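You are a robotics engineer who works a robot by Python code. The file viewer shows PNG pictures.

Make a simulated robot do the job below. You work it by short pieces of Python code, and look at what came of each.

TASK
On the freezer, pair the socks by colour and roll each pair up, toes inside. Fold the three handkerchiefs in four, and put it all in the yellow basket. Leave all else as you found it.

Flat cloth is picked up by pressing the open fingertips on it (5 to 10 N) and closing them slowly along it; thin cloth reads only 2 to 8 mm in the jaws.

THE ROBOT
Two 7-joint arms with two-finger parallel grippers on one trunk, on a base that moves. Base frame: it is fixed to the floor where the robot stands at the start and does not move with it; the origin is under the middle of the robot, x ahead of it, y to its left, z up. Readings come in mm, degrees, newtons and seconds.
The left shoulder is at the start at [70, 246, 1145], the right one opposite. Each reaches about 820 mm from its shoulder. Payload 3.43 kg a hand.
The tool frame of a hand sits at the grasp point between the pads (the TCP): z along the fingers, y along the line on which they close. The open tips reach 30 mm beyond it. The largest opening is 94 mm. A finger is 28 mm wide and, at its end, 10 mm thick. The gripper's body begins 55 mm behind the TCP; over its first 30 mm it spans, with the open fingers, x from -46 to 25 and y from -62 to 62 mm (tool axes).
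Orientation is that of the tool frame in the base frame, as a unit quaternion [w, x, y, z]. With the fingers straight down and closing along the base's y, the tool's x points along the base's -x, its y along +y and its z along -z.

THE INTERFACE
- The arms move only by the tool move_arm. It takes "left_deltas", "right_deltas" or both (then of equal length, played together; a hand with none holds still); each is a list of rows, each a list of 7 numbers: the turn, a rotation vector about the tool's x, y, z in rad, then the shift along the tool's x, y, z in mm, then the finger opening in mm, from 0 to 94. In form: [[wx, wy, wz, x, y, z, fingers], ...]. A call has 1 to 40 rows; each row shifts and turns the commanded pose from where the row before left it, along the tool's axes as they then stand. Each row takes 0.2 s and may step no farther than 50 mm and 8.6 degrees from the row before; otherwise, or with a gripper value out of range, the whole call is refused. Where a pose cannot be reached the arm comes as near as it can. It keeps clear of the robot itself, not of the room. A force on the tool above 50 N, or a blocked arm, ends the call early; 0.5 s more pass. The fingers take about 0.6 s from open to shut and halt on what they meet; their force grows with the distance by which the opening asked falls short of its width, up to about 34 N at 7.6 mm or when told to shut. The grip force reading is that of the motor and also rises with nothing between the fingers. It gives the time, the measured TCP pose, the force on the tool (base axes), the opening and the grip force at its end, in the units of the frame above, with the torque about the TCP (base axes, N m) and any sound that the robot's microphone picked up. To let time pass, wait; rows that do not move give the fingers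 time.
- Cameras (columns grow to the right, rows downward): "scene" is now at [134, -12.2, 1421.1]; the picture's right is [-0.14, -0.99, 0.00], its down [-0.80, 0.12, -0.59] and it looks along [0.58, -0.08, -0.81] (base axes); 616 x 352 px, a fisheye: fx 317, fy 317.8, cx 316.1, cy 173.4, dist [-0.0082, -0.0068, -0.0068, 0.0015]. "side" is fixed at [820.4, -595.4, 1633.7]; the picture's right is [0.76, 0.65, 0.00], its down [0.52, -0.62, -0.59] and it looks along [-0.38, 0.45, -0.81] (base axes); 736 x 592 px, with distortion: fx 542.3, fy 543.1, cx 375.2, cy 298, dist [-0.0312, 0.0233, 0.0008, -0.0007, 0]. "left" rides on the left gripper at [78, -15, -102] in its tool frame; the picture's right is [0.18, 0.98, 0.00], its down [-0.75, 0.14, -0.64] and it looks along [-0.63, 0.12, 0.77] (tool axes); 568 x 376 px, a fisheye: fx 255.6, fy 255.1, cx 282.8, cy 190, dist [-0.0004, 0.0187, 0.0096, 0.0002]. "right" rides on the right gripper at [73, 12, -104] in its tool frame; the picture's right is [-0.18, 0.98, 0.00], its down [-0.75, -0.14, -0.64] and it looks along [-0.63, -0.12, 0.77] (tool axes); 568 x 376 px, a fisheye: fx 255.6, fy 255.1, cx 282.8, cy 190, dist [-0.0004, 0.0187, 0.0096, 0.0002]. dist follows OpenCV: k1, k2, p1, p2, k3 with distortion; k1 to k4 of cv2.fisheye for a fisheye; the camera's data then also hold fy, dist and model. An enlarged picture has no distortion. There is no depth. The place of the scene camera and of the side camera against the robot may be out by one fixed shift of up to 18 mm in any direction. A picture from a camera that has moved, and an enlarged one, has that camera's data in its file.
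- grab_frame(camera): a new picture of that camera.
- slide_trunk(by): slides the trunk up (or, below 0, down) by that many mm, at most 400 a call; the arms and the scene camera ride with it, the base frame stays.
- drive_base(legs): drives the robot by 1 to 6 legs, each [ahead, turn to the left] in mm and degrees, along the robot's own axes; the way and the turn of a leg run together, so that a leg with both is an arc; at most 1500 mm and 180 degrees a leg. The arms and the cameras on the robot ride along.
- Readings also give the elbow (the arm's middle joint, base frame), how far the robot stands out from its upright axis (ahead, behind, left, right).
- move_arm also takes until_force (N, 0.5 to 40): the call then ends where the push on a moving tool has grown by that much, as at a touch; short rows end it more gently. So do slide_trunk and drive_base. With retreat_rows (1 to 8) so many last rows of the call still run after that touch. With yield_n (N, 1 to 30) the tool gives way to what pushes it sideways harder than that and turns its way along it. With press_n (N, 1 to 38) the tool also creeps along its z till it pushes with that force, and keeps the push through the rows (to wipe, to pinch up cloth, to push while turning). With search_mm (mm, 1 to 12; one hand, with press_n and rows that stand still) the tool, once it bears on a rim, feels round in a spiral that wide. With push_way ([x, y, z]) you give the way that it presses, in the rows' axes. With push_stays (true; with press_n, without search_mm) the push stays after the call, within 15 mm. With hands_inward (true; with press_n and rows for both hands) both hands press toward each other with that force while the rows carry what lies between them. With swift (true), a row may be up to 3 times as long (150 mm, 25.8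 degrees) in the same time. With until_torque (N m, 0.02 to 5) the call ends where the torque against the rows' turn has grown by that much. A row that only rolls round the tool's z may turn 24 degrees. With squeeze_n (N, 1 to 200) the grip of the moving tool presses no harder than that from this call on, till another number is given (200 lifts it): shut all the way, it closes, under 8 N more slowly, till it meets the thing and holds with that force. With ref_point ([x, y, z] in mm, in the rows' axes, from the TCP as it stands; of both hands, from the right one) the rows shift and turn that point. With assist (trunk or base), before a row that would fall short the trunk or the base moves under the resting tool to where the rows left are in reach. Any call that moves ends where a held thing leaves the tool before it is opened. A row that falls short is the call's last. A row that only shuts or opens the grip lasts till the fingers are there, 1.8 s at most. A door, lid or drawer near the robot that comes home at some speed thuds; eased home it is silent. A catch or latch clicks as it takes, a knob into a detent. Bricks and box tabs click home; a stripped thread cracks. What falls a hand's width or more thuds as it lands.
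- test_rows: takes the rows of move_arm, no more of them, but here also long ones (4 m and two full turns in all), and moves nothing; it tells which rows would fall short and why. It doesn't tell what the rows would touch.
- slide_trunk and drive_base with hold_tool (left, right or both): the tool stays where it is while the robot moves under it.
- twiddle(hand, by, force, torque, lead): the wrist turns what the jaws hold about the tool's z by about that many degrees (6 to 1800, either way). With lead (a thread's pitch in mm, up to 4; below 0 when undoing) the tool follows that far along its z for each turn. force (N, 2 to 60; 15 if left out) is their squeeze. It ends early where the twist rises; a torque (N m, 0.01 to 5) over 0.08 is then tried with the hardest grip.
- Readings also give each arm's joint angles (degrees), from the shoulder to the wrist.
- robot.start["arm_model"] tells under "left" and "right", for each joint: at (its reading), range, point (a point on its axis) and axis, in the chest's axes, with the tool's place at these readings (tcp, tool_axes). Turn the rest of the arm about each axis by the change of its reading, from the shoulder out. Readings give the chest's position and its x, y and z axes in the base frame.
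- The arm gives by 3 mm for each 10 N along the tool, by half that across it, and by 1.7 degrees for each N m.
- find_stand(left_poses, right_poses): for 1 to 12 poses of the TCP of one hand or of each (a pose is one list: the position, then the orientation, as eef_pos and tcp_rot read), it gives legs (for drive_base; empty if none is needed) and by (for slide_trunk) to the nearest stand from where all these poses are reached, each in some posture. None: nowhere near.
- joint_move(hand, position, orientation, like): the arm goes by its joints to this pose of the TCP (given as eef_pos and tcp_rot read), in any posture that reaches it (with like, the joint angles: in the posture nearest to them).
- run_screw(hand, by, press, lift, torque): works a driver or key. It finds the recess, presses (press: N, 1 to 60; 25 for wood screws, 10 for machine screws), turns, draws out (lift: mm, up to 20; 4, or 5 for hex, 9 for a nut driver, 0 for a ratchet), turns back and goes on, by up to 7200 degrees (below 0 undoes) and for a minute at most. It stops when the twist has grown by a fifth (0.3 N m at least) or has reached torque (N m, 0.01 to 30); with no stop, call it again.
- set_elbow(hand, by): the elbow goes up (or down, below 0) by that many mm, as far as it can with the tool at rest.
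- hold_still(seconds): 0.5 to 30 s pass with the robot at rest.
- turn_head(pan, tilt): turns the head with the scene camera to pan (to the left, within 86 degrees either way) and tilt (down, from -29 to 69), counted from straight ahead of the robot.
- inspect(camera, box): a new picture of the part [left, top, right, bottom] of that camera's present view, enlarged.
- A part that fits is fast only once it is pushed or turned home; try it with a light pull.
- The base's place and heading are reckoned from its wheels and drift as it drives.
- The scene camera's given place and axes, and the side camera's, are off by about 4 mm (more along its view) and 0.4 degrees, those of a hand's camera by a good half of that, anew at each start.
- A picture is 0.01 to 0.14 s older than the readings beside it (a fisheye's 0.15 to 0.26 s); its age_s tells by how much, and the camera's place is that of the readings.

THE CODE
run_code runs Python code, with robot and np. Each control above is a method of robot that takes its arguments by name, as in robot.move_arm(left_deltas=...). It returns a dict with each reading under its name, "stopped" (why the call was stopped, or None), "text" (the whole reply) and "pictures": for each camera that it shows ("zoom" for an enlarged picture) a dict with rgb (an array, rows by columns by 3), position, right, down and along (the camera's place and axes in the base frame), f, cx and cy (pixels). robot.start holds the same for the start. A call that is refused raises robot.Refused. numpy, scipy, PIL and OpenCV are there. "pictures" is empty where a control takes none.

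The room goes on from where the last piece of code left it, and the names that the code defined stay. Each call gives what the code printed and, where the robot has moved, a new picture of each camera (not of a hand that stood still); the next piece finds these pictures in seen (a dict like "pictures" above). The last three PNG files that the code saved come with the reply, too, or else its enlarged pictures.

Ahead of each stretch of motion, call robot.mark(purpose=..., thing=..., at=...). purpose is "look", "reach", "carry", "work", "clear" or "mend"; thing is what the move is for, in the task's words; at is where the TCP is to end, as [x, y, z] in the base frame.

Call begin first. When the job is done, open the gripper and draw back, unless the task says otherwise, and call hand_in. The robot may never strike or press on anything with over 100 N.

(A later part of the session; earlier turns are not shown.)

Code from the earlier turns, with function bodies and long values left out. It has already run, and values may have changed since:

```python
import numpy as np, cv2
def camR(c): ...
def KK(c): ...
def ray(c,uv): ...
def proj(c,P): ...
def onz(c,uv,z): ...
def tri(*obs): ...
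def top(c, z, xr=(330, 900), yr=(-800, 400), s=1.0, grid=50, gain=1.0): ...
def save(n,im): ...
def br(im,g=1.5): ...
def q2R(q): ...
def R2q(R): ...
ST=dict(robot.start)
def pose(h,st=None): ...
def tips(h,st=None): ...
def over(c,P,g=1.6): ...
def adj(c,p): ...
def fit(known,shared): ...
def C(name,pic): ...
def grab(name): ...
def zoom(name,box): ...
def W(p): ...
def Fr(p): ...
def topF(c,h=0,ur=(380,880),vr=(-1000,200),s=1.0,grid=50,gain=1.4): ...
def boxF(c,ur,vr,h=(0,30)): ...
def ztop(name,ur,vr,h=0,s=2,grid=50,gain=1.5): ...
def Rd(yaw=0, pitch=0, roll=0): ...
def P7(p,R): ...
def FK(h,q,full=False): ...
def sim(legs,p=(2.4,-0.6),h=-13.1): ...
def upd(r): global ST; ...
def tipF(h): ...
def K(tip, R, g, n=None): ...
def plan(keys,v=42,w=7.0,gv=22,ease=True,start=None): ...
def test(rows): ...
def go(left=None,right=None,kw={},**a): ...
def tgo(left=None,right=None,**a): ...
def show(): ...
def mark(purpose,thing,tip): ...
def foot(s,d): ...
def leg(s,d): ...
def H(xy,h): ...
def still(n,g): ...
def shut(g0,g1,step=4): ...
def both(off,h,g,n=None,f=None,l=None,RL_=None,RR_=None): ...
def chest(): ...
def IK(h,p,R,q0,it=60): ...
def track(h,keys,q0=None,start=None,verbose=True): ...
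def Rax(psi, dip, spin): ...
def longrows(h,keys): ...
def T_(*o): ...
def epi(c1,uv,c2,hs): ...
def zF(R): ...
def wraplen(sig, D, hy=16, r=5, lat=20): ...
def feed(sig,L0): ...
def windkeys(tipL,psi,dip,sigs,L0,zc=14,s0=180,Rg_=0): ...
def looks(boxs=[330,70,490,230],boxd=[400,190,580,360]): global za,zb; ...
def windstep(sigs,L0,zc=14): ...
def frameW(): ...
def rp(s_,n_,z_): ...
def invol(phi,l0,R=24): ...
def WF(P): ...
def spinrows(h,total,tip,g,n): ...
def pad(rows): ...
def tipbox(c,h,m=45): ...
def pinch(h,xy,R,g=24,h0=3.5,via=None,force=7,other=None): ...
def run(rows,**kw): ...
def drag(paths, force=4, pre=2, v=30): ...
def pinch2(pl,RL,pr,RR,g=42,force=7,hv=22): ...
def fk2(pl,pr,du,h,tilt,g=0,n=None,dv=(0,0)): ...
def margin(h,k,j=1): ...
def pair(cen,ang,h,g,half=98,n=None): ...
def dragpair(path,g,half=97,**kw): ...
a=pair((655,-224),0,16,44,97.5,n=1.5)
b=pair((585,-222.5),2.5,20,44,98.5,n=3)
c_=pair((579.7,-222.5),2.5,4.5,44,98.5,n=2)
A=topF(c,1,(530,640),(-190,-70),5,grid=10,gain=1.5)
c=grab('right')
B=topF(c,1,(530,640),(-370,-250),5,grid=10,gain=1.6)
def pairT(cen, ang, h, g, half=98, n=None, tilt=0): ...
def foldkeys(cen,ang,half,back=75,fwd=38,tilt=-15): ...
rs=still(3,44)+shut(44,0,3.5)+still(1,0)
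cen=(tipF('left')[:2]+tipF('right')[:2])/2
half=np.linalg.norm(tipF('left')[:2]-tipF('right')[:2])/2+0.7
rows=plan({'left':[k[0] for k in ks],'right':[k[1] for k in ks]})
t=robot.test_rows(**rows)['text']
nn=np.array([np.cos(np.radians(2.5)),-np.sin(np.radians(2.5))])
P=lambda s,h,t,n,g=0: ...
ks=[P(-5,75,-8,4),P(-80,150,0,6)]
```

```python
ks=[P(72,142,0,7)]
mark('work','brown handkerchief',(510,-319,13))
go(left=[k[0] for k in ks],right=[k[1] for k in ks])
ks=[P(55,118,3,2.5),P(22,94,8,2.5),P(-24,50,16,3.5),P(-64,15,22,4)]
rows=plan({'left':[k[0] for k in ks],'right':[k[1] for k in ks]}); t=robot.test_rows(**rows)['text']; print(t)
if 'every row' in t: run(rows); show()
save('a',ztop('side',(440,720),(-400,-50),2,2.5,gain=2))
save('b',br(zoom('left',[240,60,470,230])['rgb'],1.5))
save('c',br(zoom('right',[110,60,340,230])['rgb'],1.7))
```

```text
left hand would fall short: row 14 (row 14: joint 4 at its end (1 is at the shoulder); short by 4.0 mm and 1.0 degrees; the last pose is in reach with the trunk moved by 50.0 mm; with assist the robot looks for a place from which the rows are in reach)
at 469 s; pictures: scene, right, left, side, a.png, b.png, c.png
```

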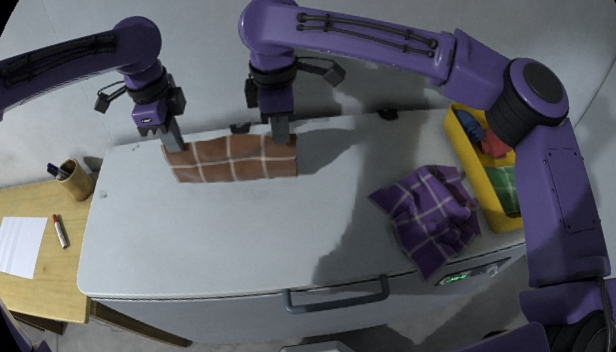

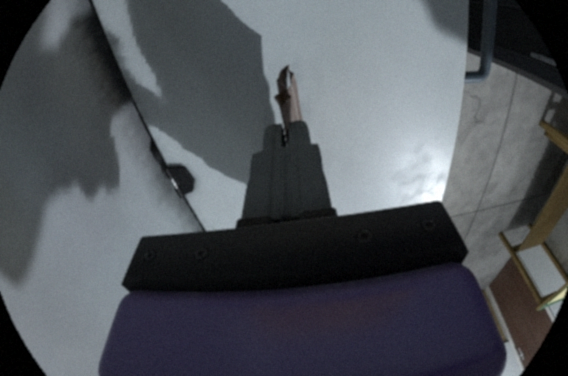

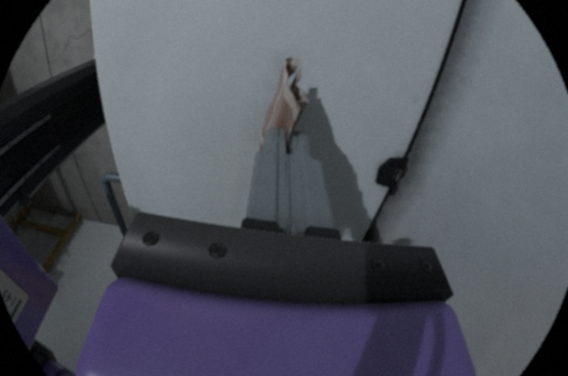

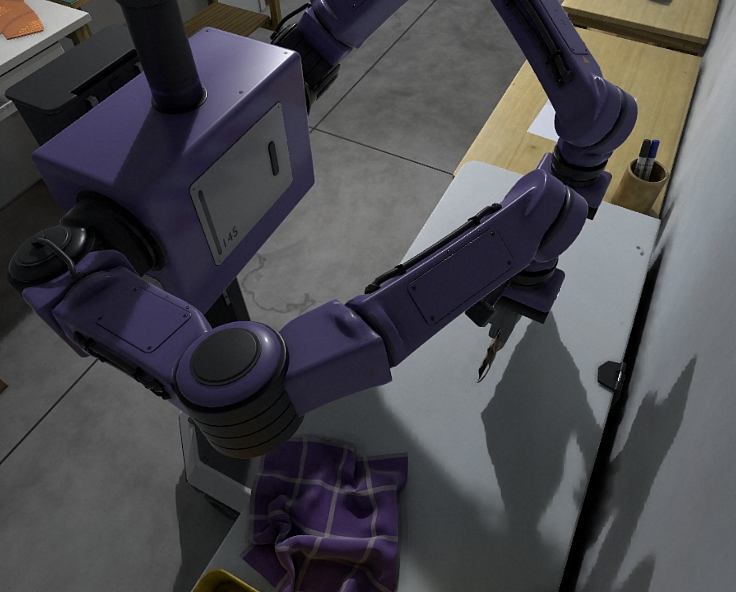

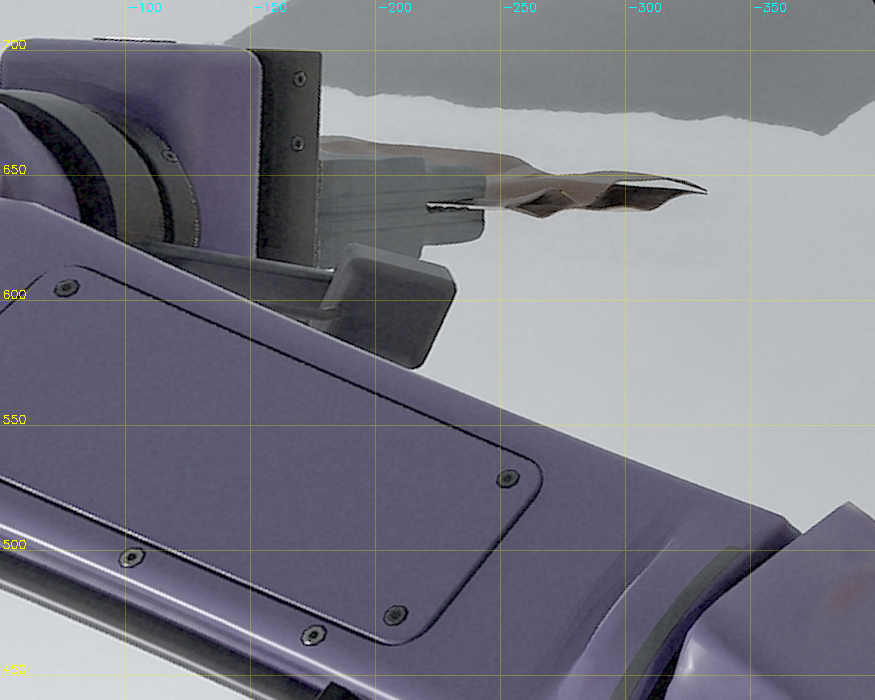

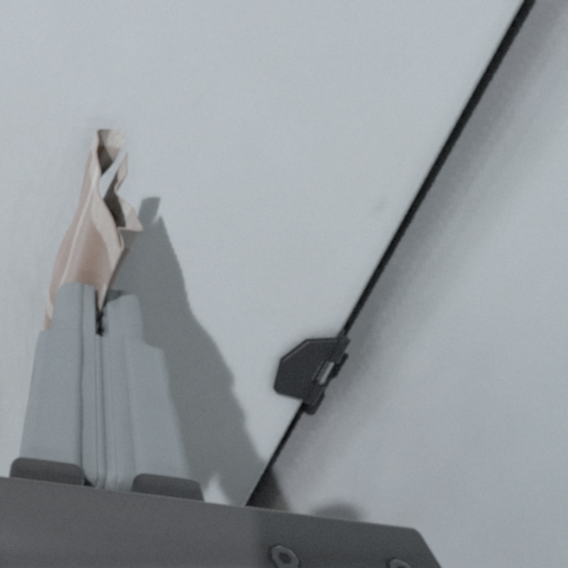

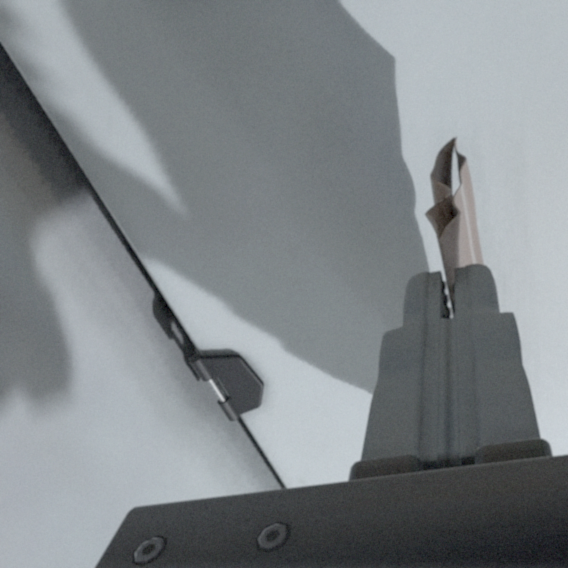

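```python
ks=[P(58,116,2,2.5),P(24,96,6,2.5),P(-22,52,12,3.5),P(-60,15,15,4)]
rows=plan({'left':[k[0] for k in ks],'right':[k[1] for k in ks]}); t=robot.test_rows(**rows)['text']; print(t)
if 'every row' in t: run(rows); show()
save('a',ztop('side',(440,720),(-400,-50),2,2.5,gain=2))
save('b',br(zoom('left',[240,60,470,230])['rgb'],1.5))
save('c',br(zoom('right',[110,60,340,230])['rgb'],1.7))
```

```text
every row is in reach
left tip [ 524.  -120.5   14.9] z [ 0.26 -0.02 -0.97] y [ 0.97 -0.04  0.26] gap 1.9 gf 23.2 F [1.4, -1.7, -0.2] q [154.1, 15.8, 11.4, 139.4, -80.9, -21.2, -2.9] elb [348.  -8. 522.]
right tip [ 515.8 -319.1   15.4] z [ 0.25 -0.02 -0.97] y [-0.97  0.05 -0.25] gap 2.1 gf 12.2 F [4.0, -0.1, 0.6] q [98.0, 18.9, 74.5, 119.2, -75.8, -94.4, 44.1] elb [ 485. -639.  314.]
t 472.6 stopped None chest [201.7, -290.2, 1147.5]
at 473 s; pictures: scene, right, left, side, a.png, b.png, c.png
```

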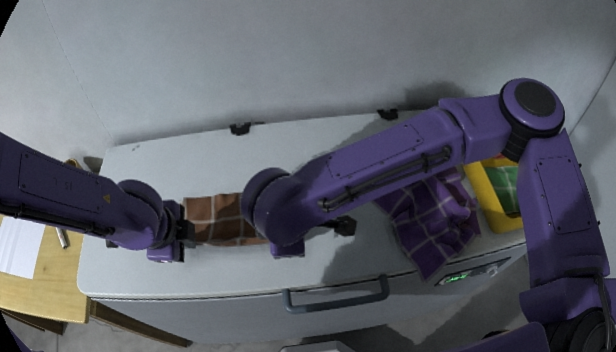

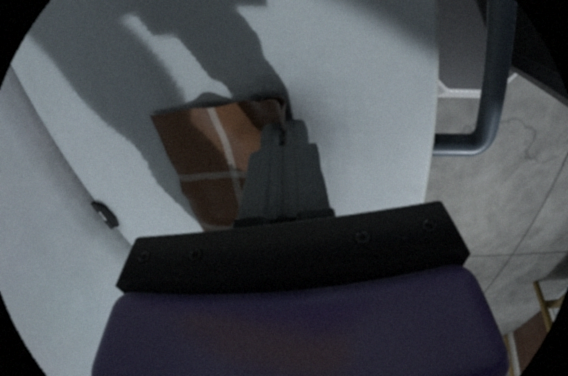

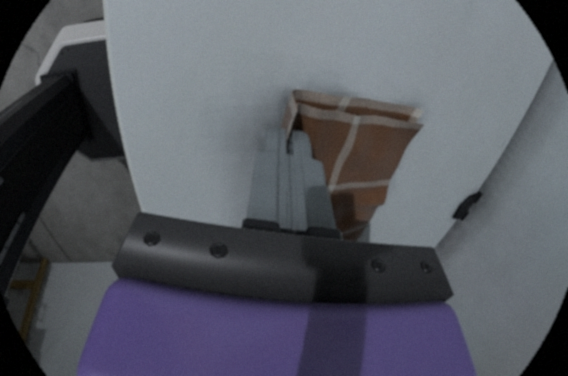

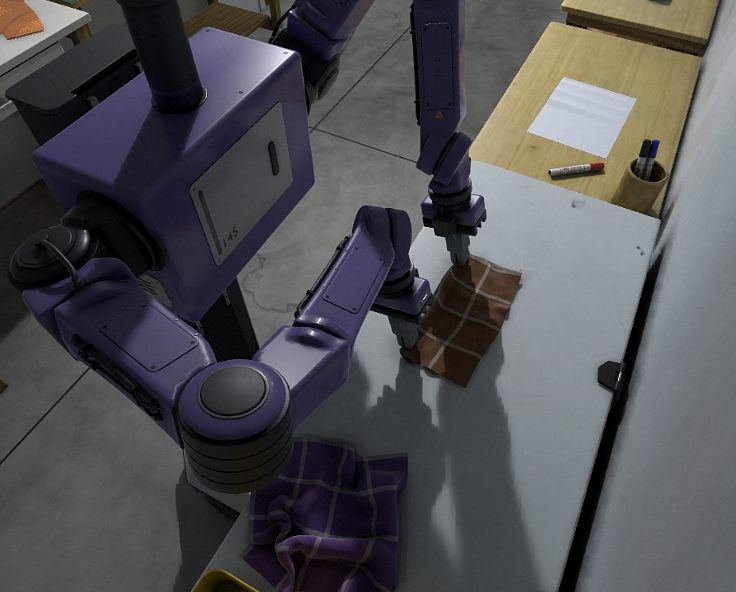

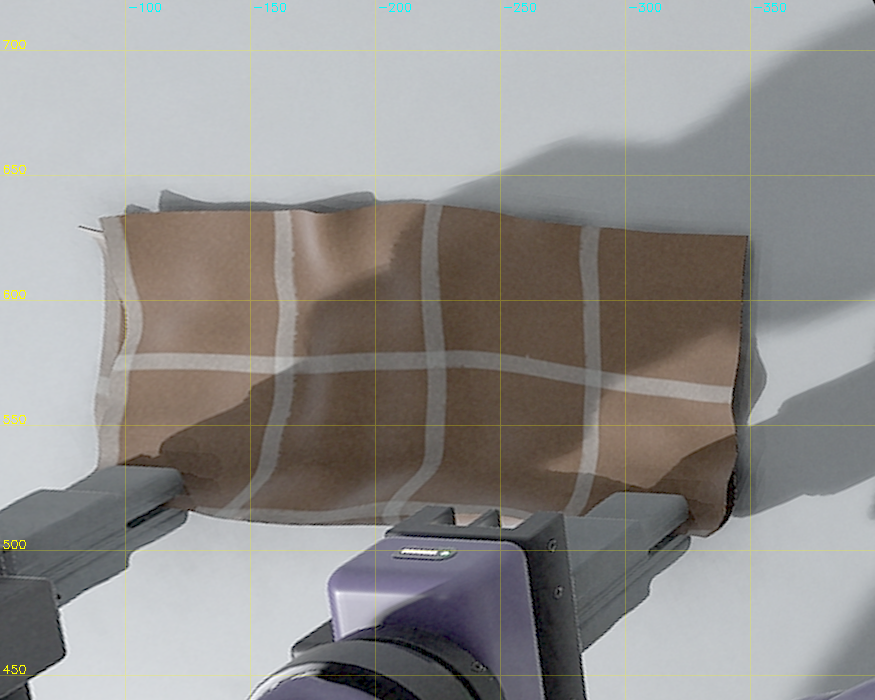

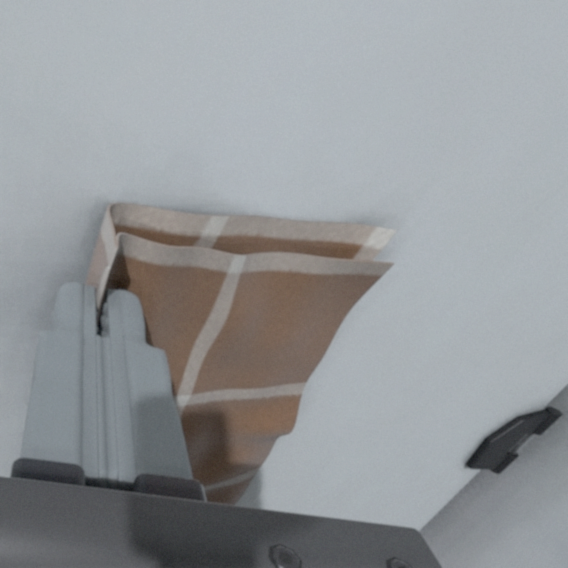

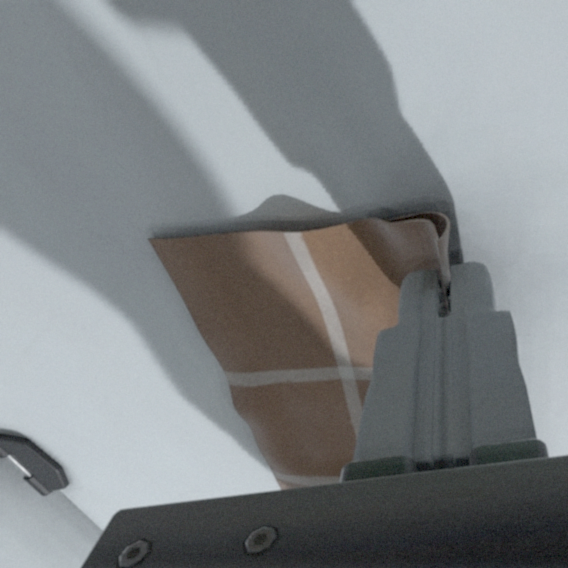

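```python
ks=[P(-61,14,15,2.5,22),P(-78,18,10,2,24),P(-86,48,4,2,32)]
L=[k[0] for k in ks]+[K((520,0,90),Rd(-92),44)];Rr=[k[1] for k in ks]+[K((505,-240,62),Rd(5),56)]
rows=plan({'left':L,'right':Rr}); t=robot.test_rows(**rows)['text']; print(t,len(rows['left_deltas']))
if 'every row' in t:
    mark('clear','brown handkerchief',(505,-240,62))
    run(rows); show()
    save('a',ztop('scene',(440,700),(-400,-50),2,2.5,gain=1.6))
    save('b',ztop('side',(440,700),(-400,-50),2,2.5,gain=2))
    c=grab('right'); save('c',topF(c,2,(440,700),(-400,-50),2.5,gain=1.6))
```

```text
every row is in reach 20
left tip [520.1  -0.7  90.5] z [ 0.    0.01 -1.  ] y [ 1.   -0.03  0.  ] gap 43.8 gf 0.1 F [0.7, -2.0, -0.1] q [169.5, 63.8, 7.9, 127.8, -46.9, -85.1, -28.4] elb [251. 176. 407.]
right tip [ 504.  -240.3   62.5] z [ 0.    0.01 -1.  ] y [-0.09  1.    0.01] gap 55.0 gf 0.0 F [-0.1, -0.9, -0.4] q [111.9, 3.2, 72.0, 99.7, -45.9, -83.8, 108.8] elb [ 475. -561.  382.]
t 477.3 stopped None chest [201.7, -290.3, 1147.4]
at 477 s; pictures: scene, right, left, side, a.png, b.png, c.png
```

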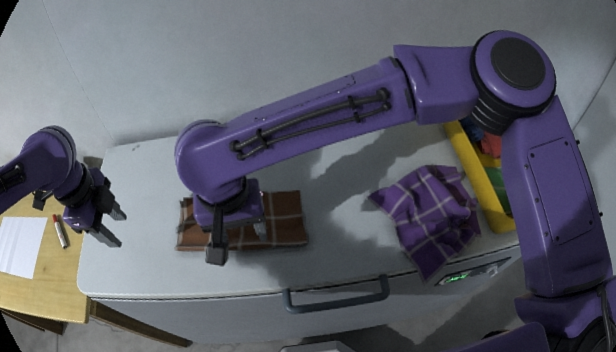

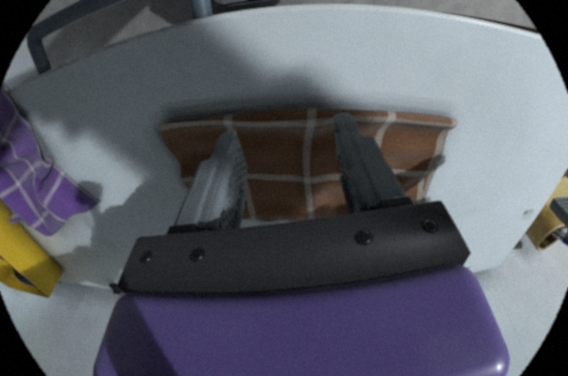

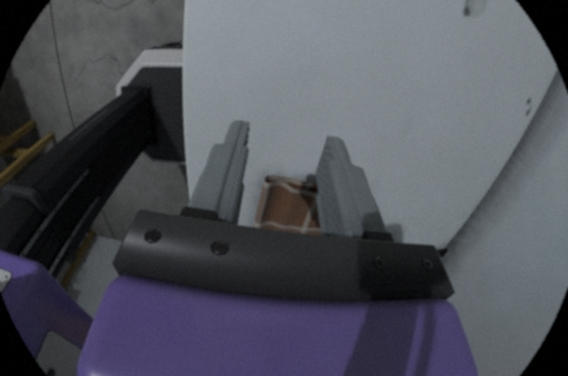

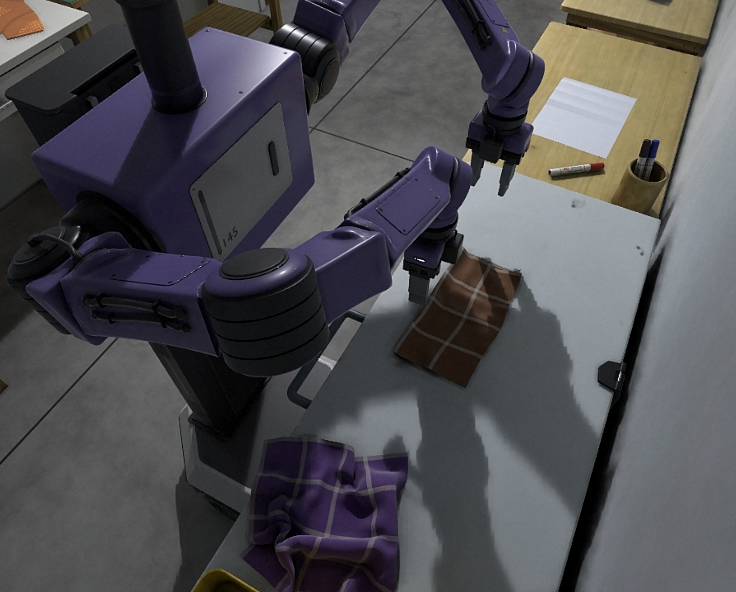

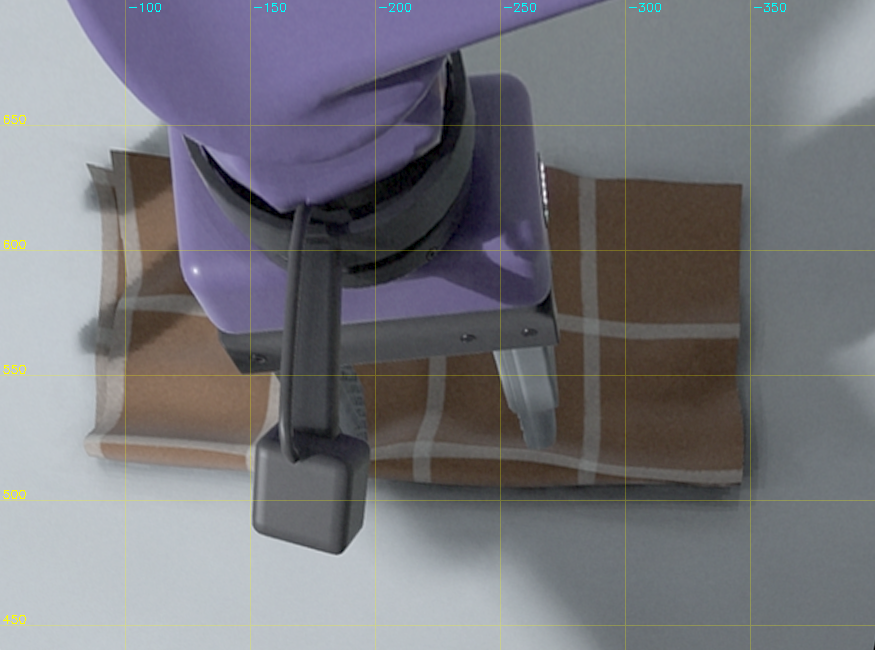

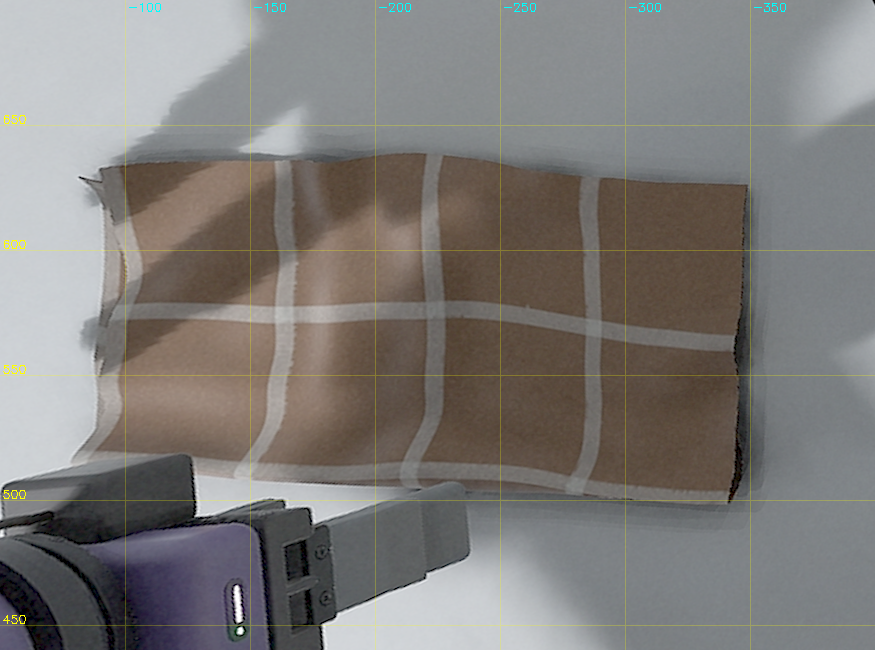

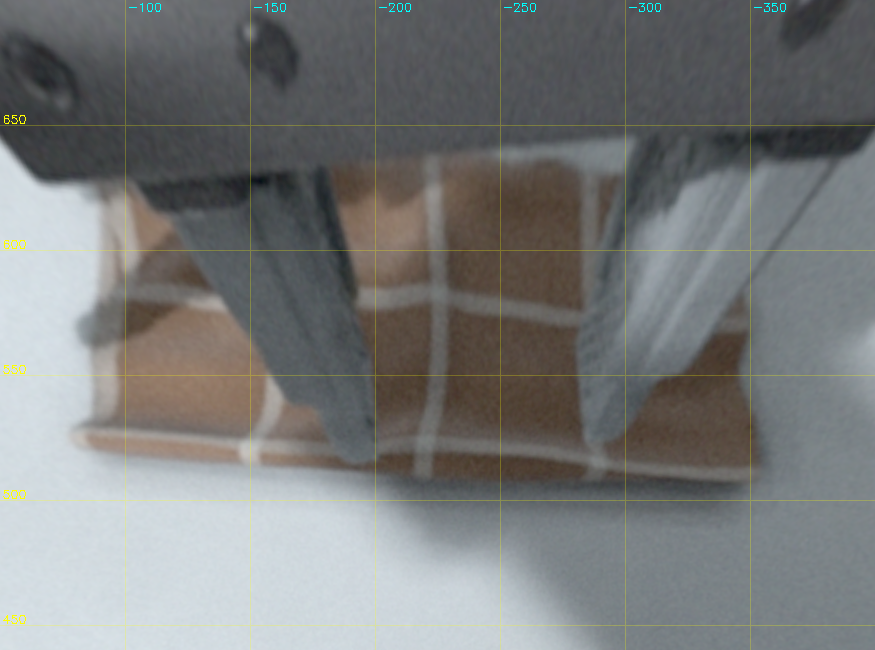

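```python
R=Rd(-2.5)
mark('work','brown handkerchief',(506,-219,2))
ks=[K((526,-220,30),R,56),K((519,-219,17),R,56,1.5),K((506,-219,4.5),R,56,2.5)]
ks2=[K((509,-219,16),R,56,1.5),K((562,-220,28),R,44,3)]
rows=plan({'right':ks+ks2}); t=robot.test_rows(**rows)['text']; print(t)
if 'every row' in t:
    go(right=ks); run({'right_deltas':still(4,56)},press_n=6); show()
    mark('reach','brown handkerchief',(568,-220,2))
    go(right=ks2); show()
    save('a',ztop('scene',(440,700),(-400,-50),2,2.5,gain=1.6))
    save('b',ztop('side',(440,700),(-400,-50),2,2.5,gain=2))
    c=grab('right'); save('c',topF(c,2,(440,700),(-400,-50),2.5,gain=1.6))
```

```text
every row is in reach
left tip [519.6  -1.2  90.8] z [ 0.01  0.01 -1.  ] y [ 1.   -0.03  0.  ] gap 43.8 gf 0.1 F [0.8, -1.3, -0.5] q [169.5, 63.7, 7.8, 127.8, -47.0, -85.1, -28.4] elb [251. 176. 407.]
right tip [ 506.3 -219.1    1.9] z [ 0.01 -0.   -1.  ] y [ 0.04  1.   -0.  ] gap 55.0 gf 0.1 F [0.6, -1.6, 6.4] q [107.2, -4.1, 66.1, 93.6, -51.6, -76.7, 114.5] elb [ 480. -525.  356.]
t 479.9 stopped None chest [201.1, -290.8, 1147.5]
left tip [ 5.203e+02 -4.000e-01  9.100e+01] z [ 0.    0.01 -1.  ] y [ 1.   -0.03  0.  ] gap 43.8 gf 0.0 F [0.9, -1.4, 0.1] q [169.6, 63.7, 7.9, 127.7, -46.8, -85.2, -28.5] elb [251. 176. 407.]
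right tip [ 562.8 -220.7   25.2] z [-0.01 -0.   -1.  ] y [ 0.05  1.   -0.  ] gap 43.9 gf 0.0 F [-0.1, -0.4, 0.0] q [106.4, -3.6, 67.3, 83.0, -45.5, -82.7, 106.4] elb [ 481. -528.  352.]
t 481.9 stopped None chest [201.7, -290.2, 1147.2]
at 482 s; pictures: scene, right, side, a.png, b.png, c.png
```

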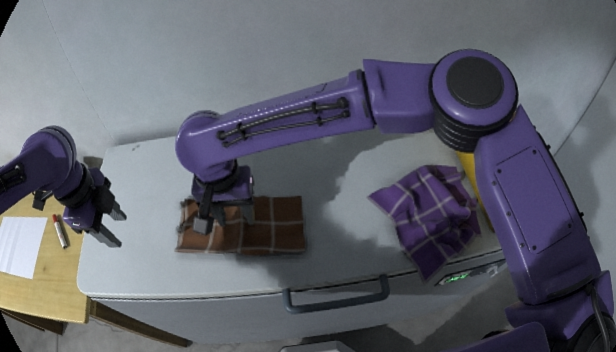

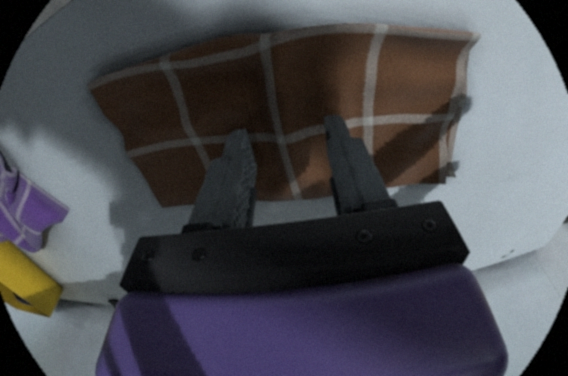

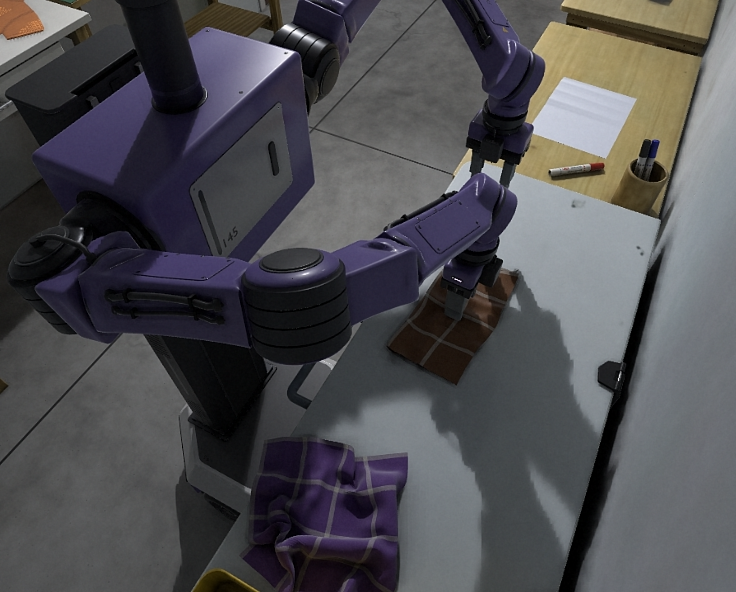

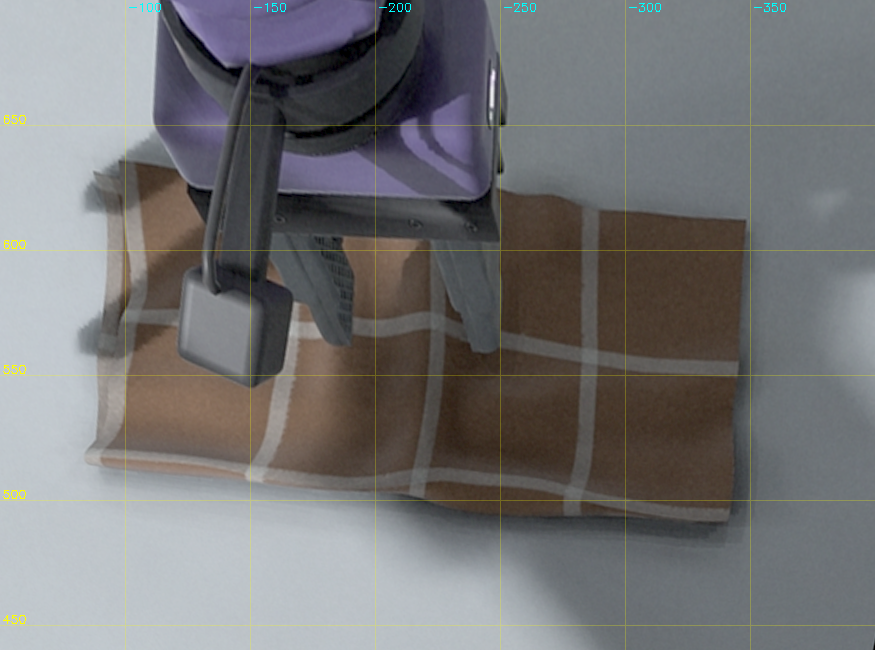

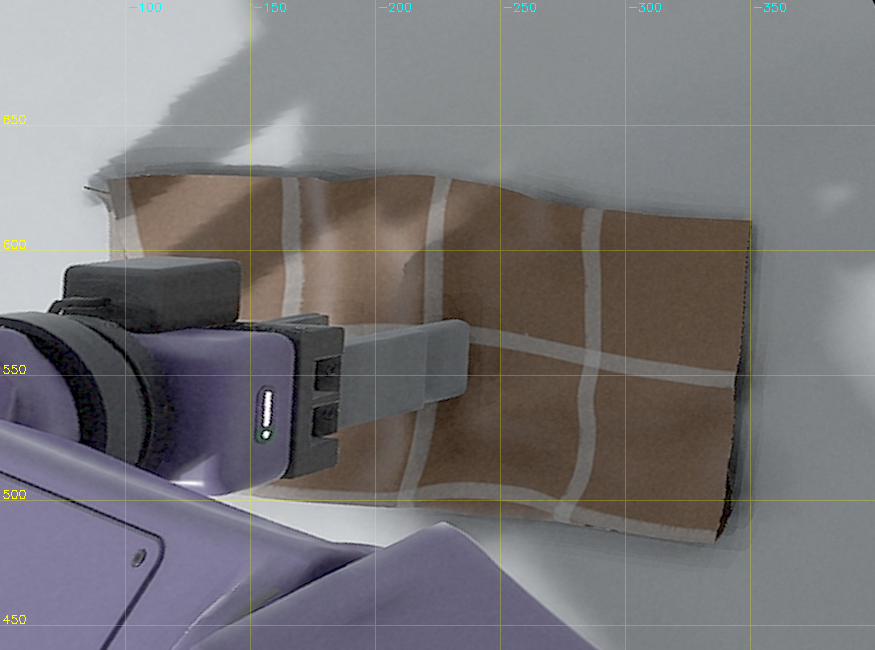

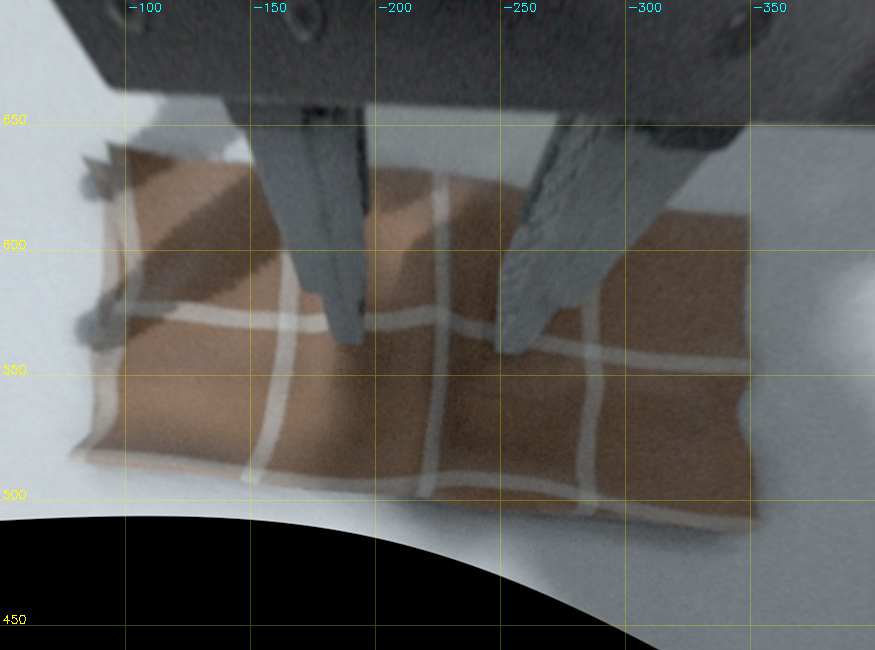

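```python
R=Rd(-4)
go(right=[K((563,-220.5,14),R,43,1.5),K((563,-220.5,5),R,43,2)]); show()
c=zoom('right',[200,60,380,220]); save('a',br(c['rgb'],1.7))
save('c',topF(c,2,(510,600),(-270,-170),8,grid=10,gain=1.8))
```

```text
left tip [520.4  -0.6  90.9] z [ 0.    0.01 -1.  ] y [ 1.   -0.03  0.  ] gap 43.8 gf 0.1 F [1.2, -1.7, 0.0] q [169.5, 63.7, 7.8, 127.7, -46.8, -85.1, -28.5] elb [251. 176. 407.]
right tip [ 562.7 -220.5    5.5] z [ 0.  0. -1.] y [0.07 1.   0.  ] gap 43.9 gf 0.1 F [0.2, 0.4, 0.4] q [104.1, -3.8, 66.4, 83.1, -48.9, -80.6, 107.5] elb [ 484. -526.  341.]
t 483.2 stopped None chest [201.8, -290.4, 1147.5]
at 483 s; pictures: scene, right, side, a.png, c.png
```

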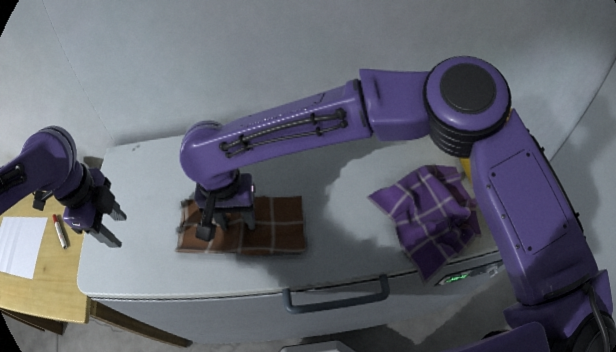

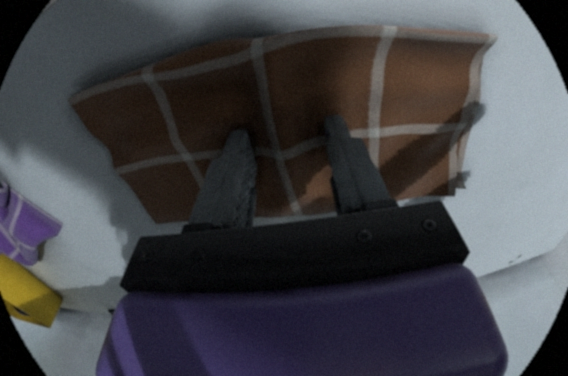

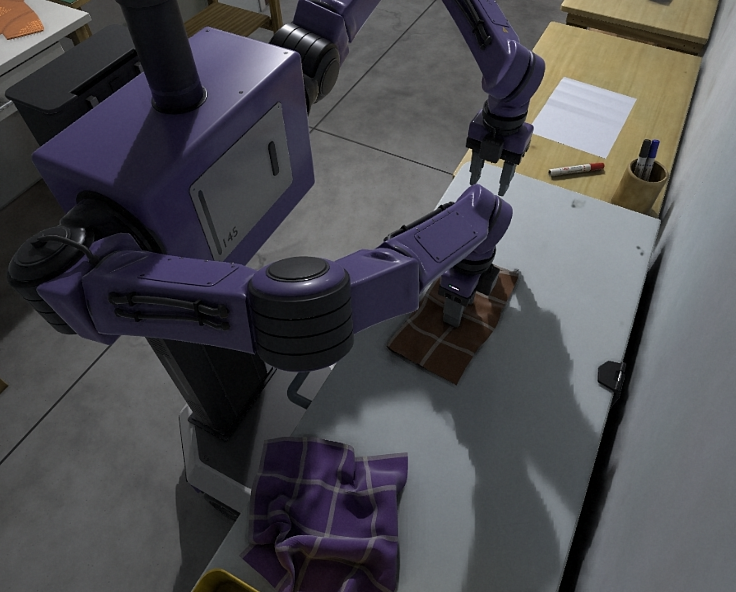

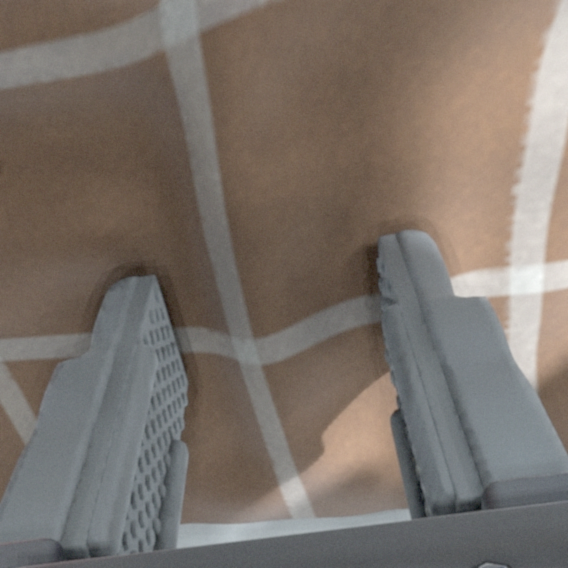

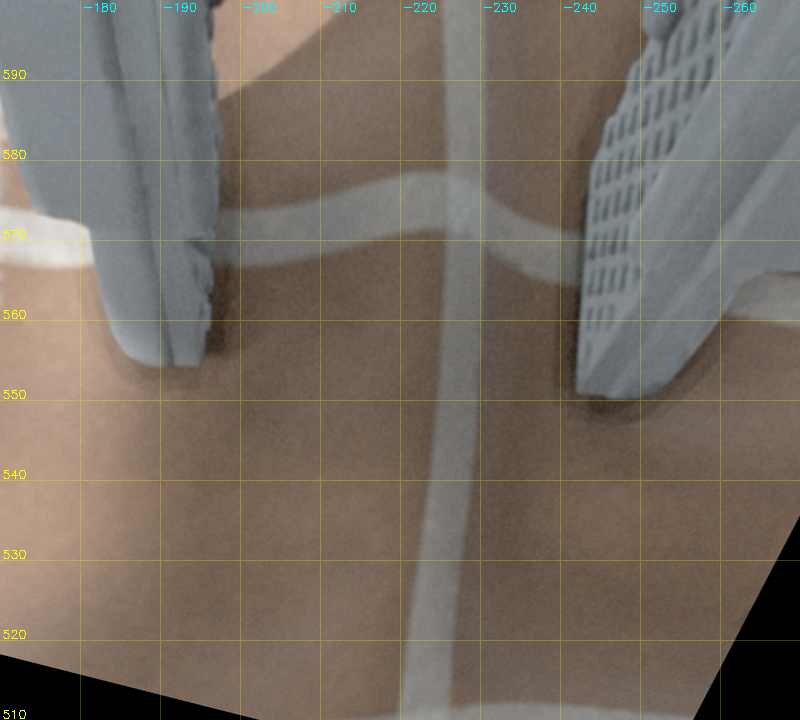

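```python
R=Rd(-4)
go(right=[K((562.6,-223.7,5.5),R,43,1)])
mark('work','brown handkerchief',(563,-224,2))
run({'right_deltas':still(3,43)+shut(43,0,3.5)+still(1,0)},press_n=7); show()
save('a',br(zoom('right',[200,20,380,200])['rgb'],1.7))
if ST['right_finger_gap']<4:
    mark('work','brown handkerchief',(563,-224,65))
    go(right=[K((563,-224,65),R,0,5)]); show()
c=grab('right'); save('c',br(c['rgb'],1.5))
save('b',br(zoom('side',[390,250,540,400])['rgb'],1.9))
```

```text
left tip [ 5.198e+02 -4.000e-01  9.120e+01] z [ 0.01  0.   -1.  ] y [ 1.   -0.03  0.01] gap 43.8 gf 0.0 F [0.6, -1.8, -0.1] q [169.5, 63.7, 7.8, 127.7, -46.8, -85.2, -28.5] elb [251. 176. 407.]
right tip [ 563.1 -223.     2.1] z [ 0.    0.01 -1.  ] y [0.07 1.   0.01] gap 2.5 gf 30.6 F [-0.4, 0.9, 6.5] q [104.3, -3.5, 65.6, 83.5, -49.3, -79.4, 107.2] elb [ 484. -528.  342.]
t 487.7 stopped None chest [200.9, -290.3, 1147.5]
left tip [ 5.203e+02 -4.000e-01  9.110e+01] z [ 0.    0.01 -1.  ] y [ 1.   -0.03  0.  ] gap 43.8 gf 0.0 F [0.6, -1.0, 0.0] q [169.7, 63.7, 7.9, 127.7, -46.7, -85.3, -28.5] elb [251. 176. 406.]
right tip [ 562.5 -223.5   62.2] z [-0.01 -0.01 -1.  ] y [ 0.07  1.   -0.01] gap 2.5 gf 30.8 F [-0.2, -0.3, -0.9] q [110.6, -2.3, 69.2, 84.0, -40.7, -86.2, 107.9] elb [ 475. -534.  373.]
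t 489.4 stopped None chest [201.6, -290.2, 1146.7]
at 489 s; pictures: scene, right, side, a.png, c.png, b.png
```

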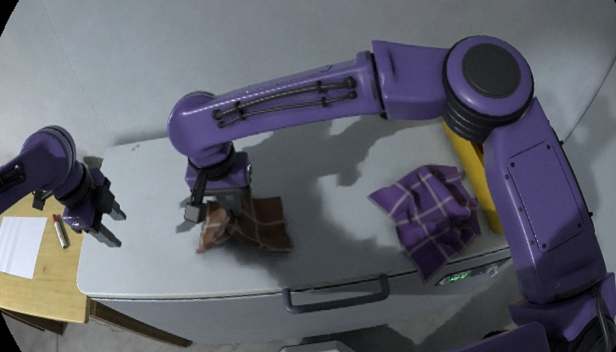

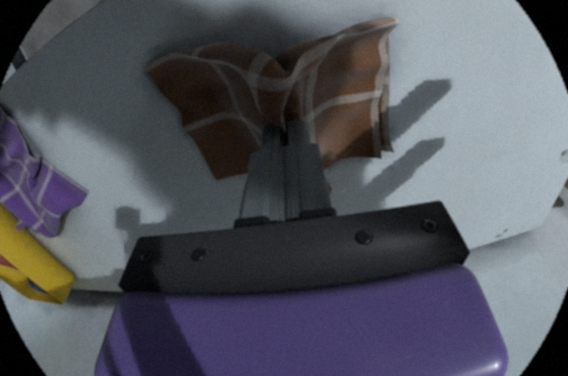

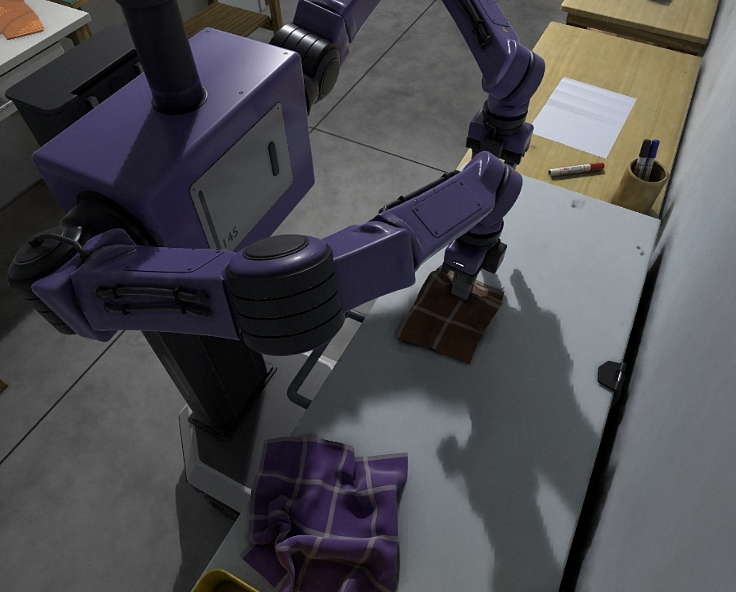

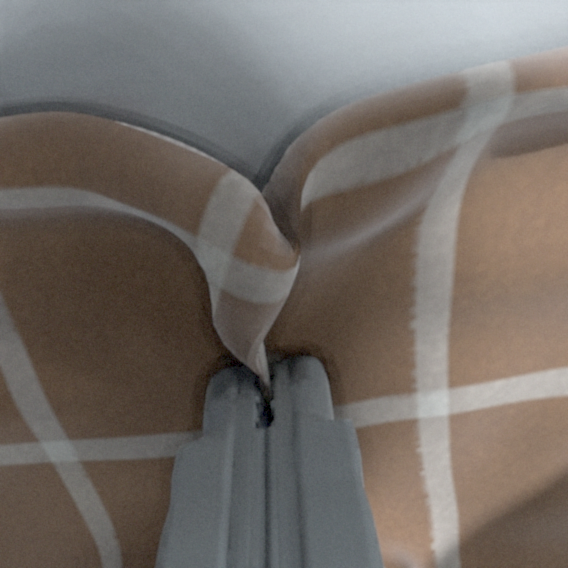

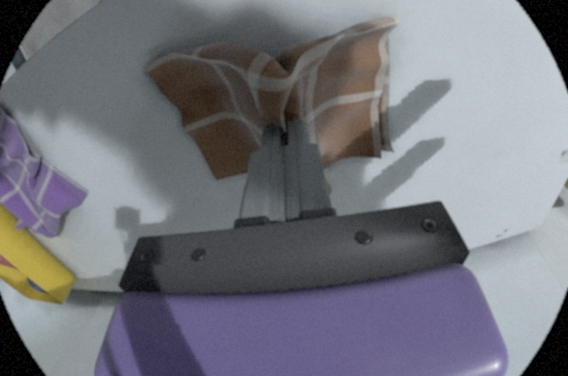

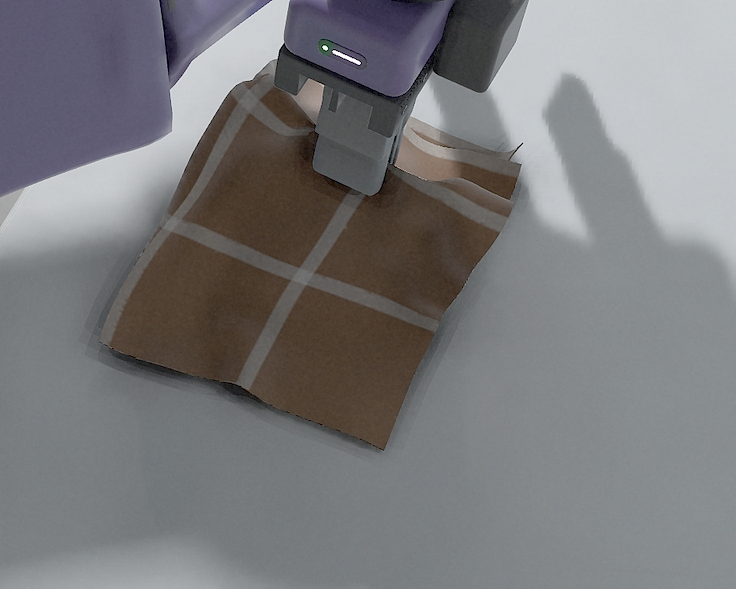

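```python
mark('work','brown handkerchief',(552,-330,175))
go(right=[K((562,-232,135),Rd(-3),0,4),K((552,-330,175),Rd(0),0,4)]); show()
c=grab('right'); save('c',br(c['rgb'],1.4))
save('a',br(zoom('scene',[210,120,380,280])['rgb'],1.3))
save('b',br(zoom('side',[360,240,520,410])['rgb'],1.7))
```

```text
left tip [ 5.204e+02 -4.000e-01  9.100e+01] z [ 0.    0.01 -1.  ] y [ 1.   -0.03  0.  ] gap 43.8 gf 0.0 F [0.8, -1.6, -0.1] q [169.6, 63.7, 7.8, 127.7, -46.7, -85.2, -28.5] elb [251. 176. 407.]
right tip [ 552.5 -330.2  174.8] z [ 0. -0. -1.] y [-0.  1. -0.] gap 2.5 gf 30.4 F [-0.6, -0.1, -0.9] q [123.0, 20.1, 74.6, 101.7, -30.3, -98.3, 105.4] elb [ 443. -645.  429.]
t 491.7 stopped None chest [201.7, -290.1, 1147.1]
at 493 s; pictures: scene, right, side, c.png, a.png, b.png
```

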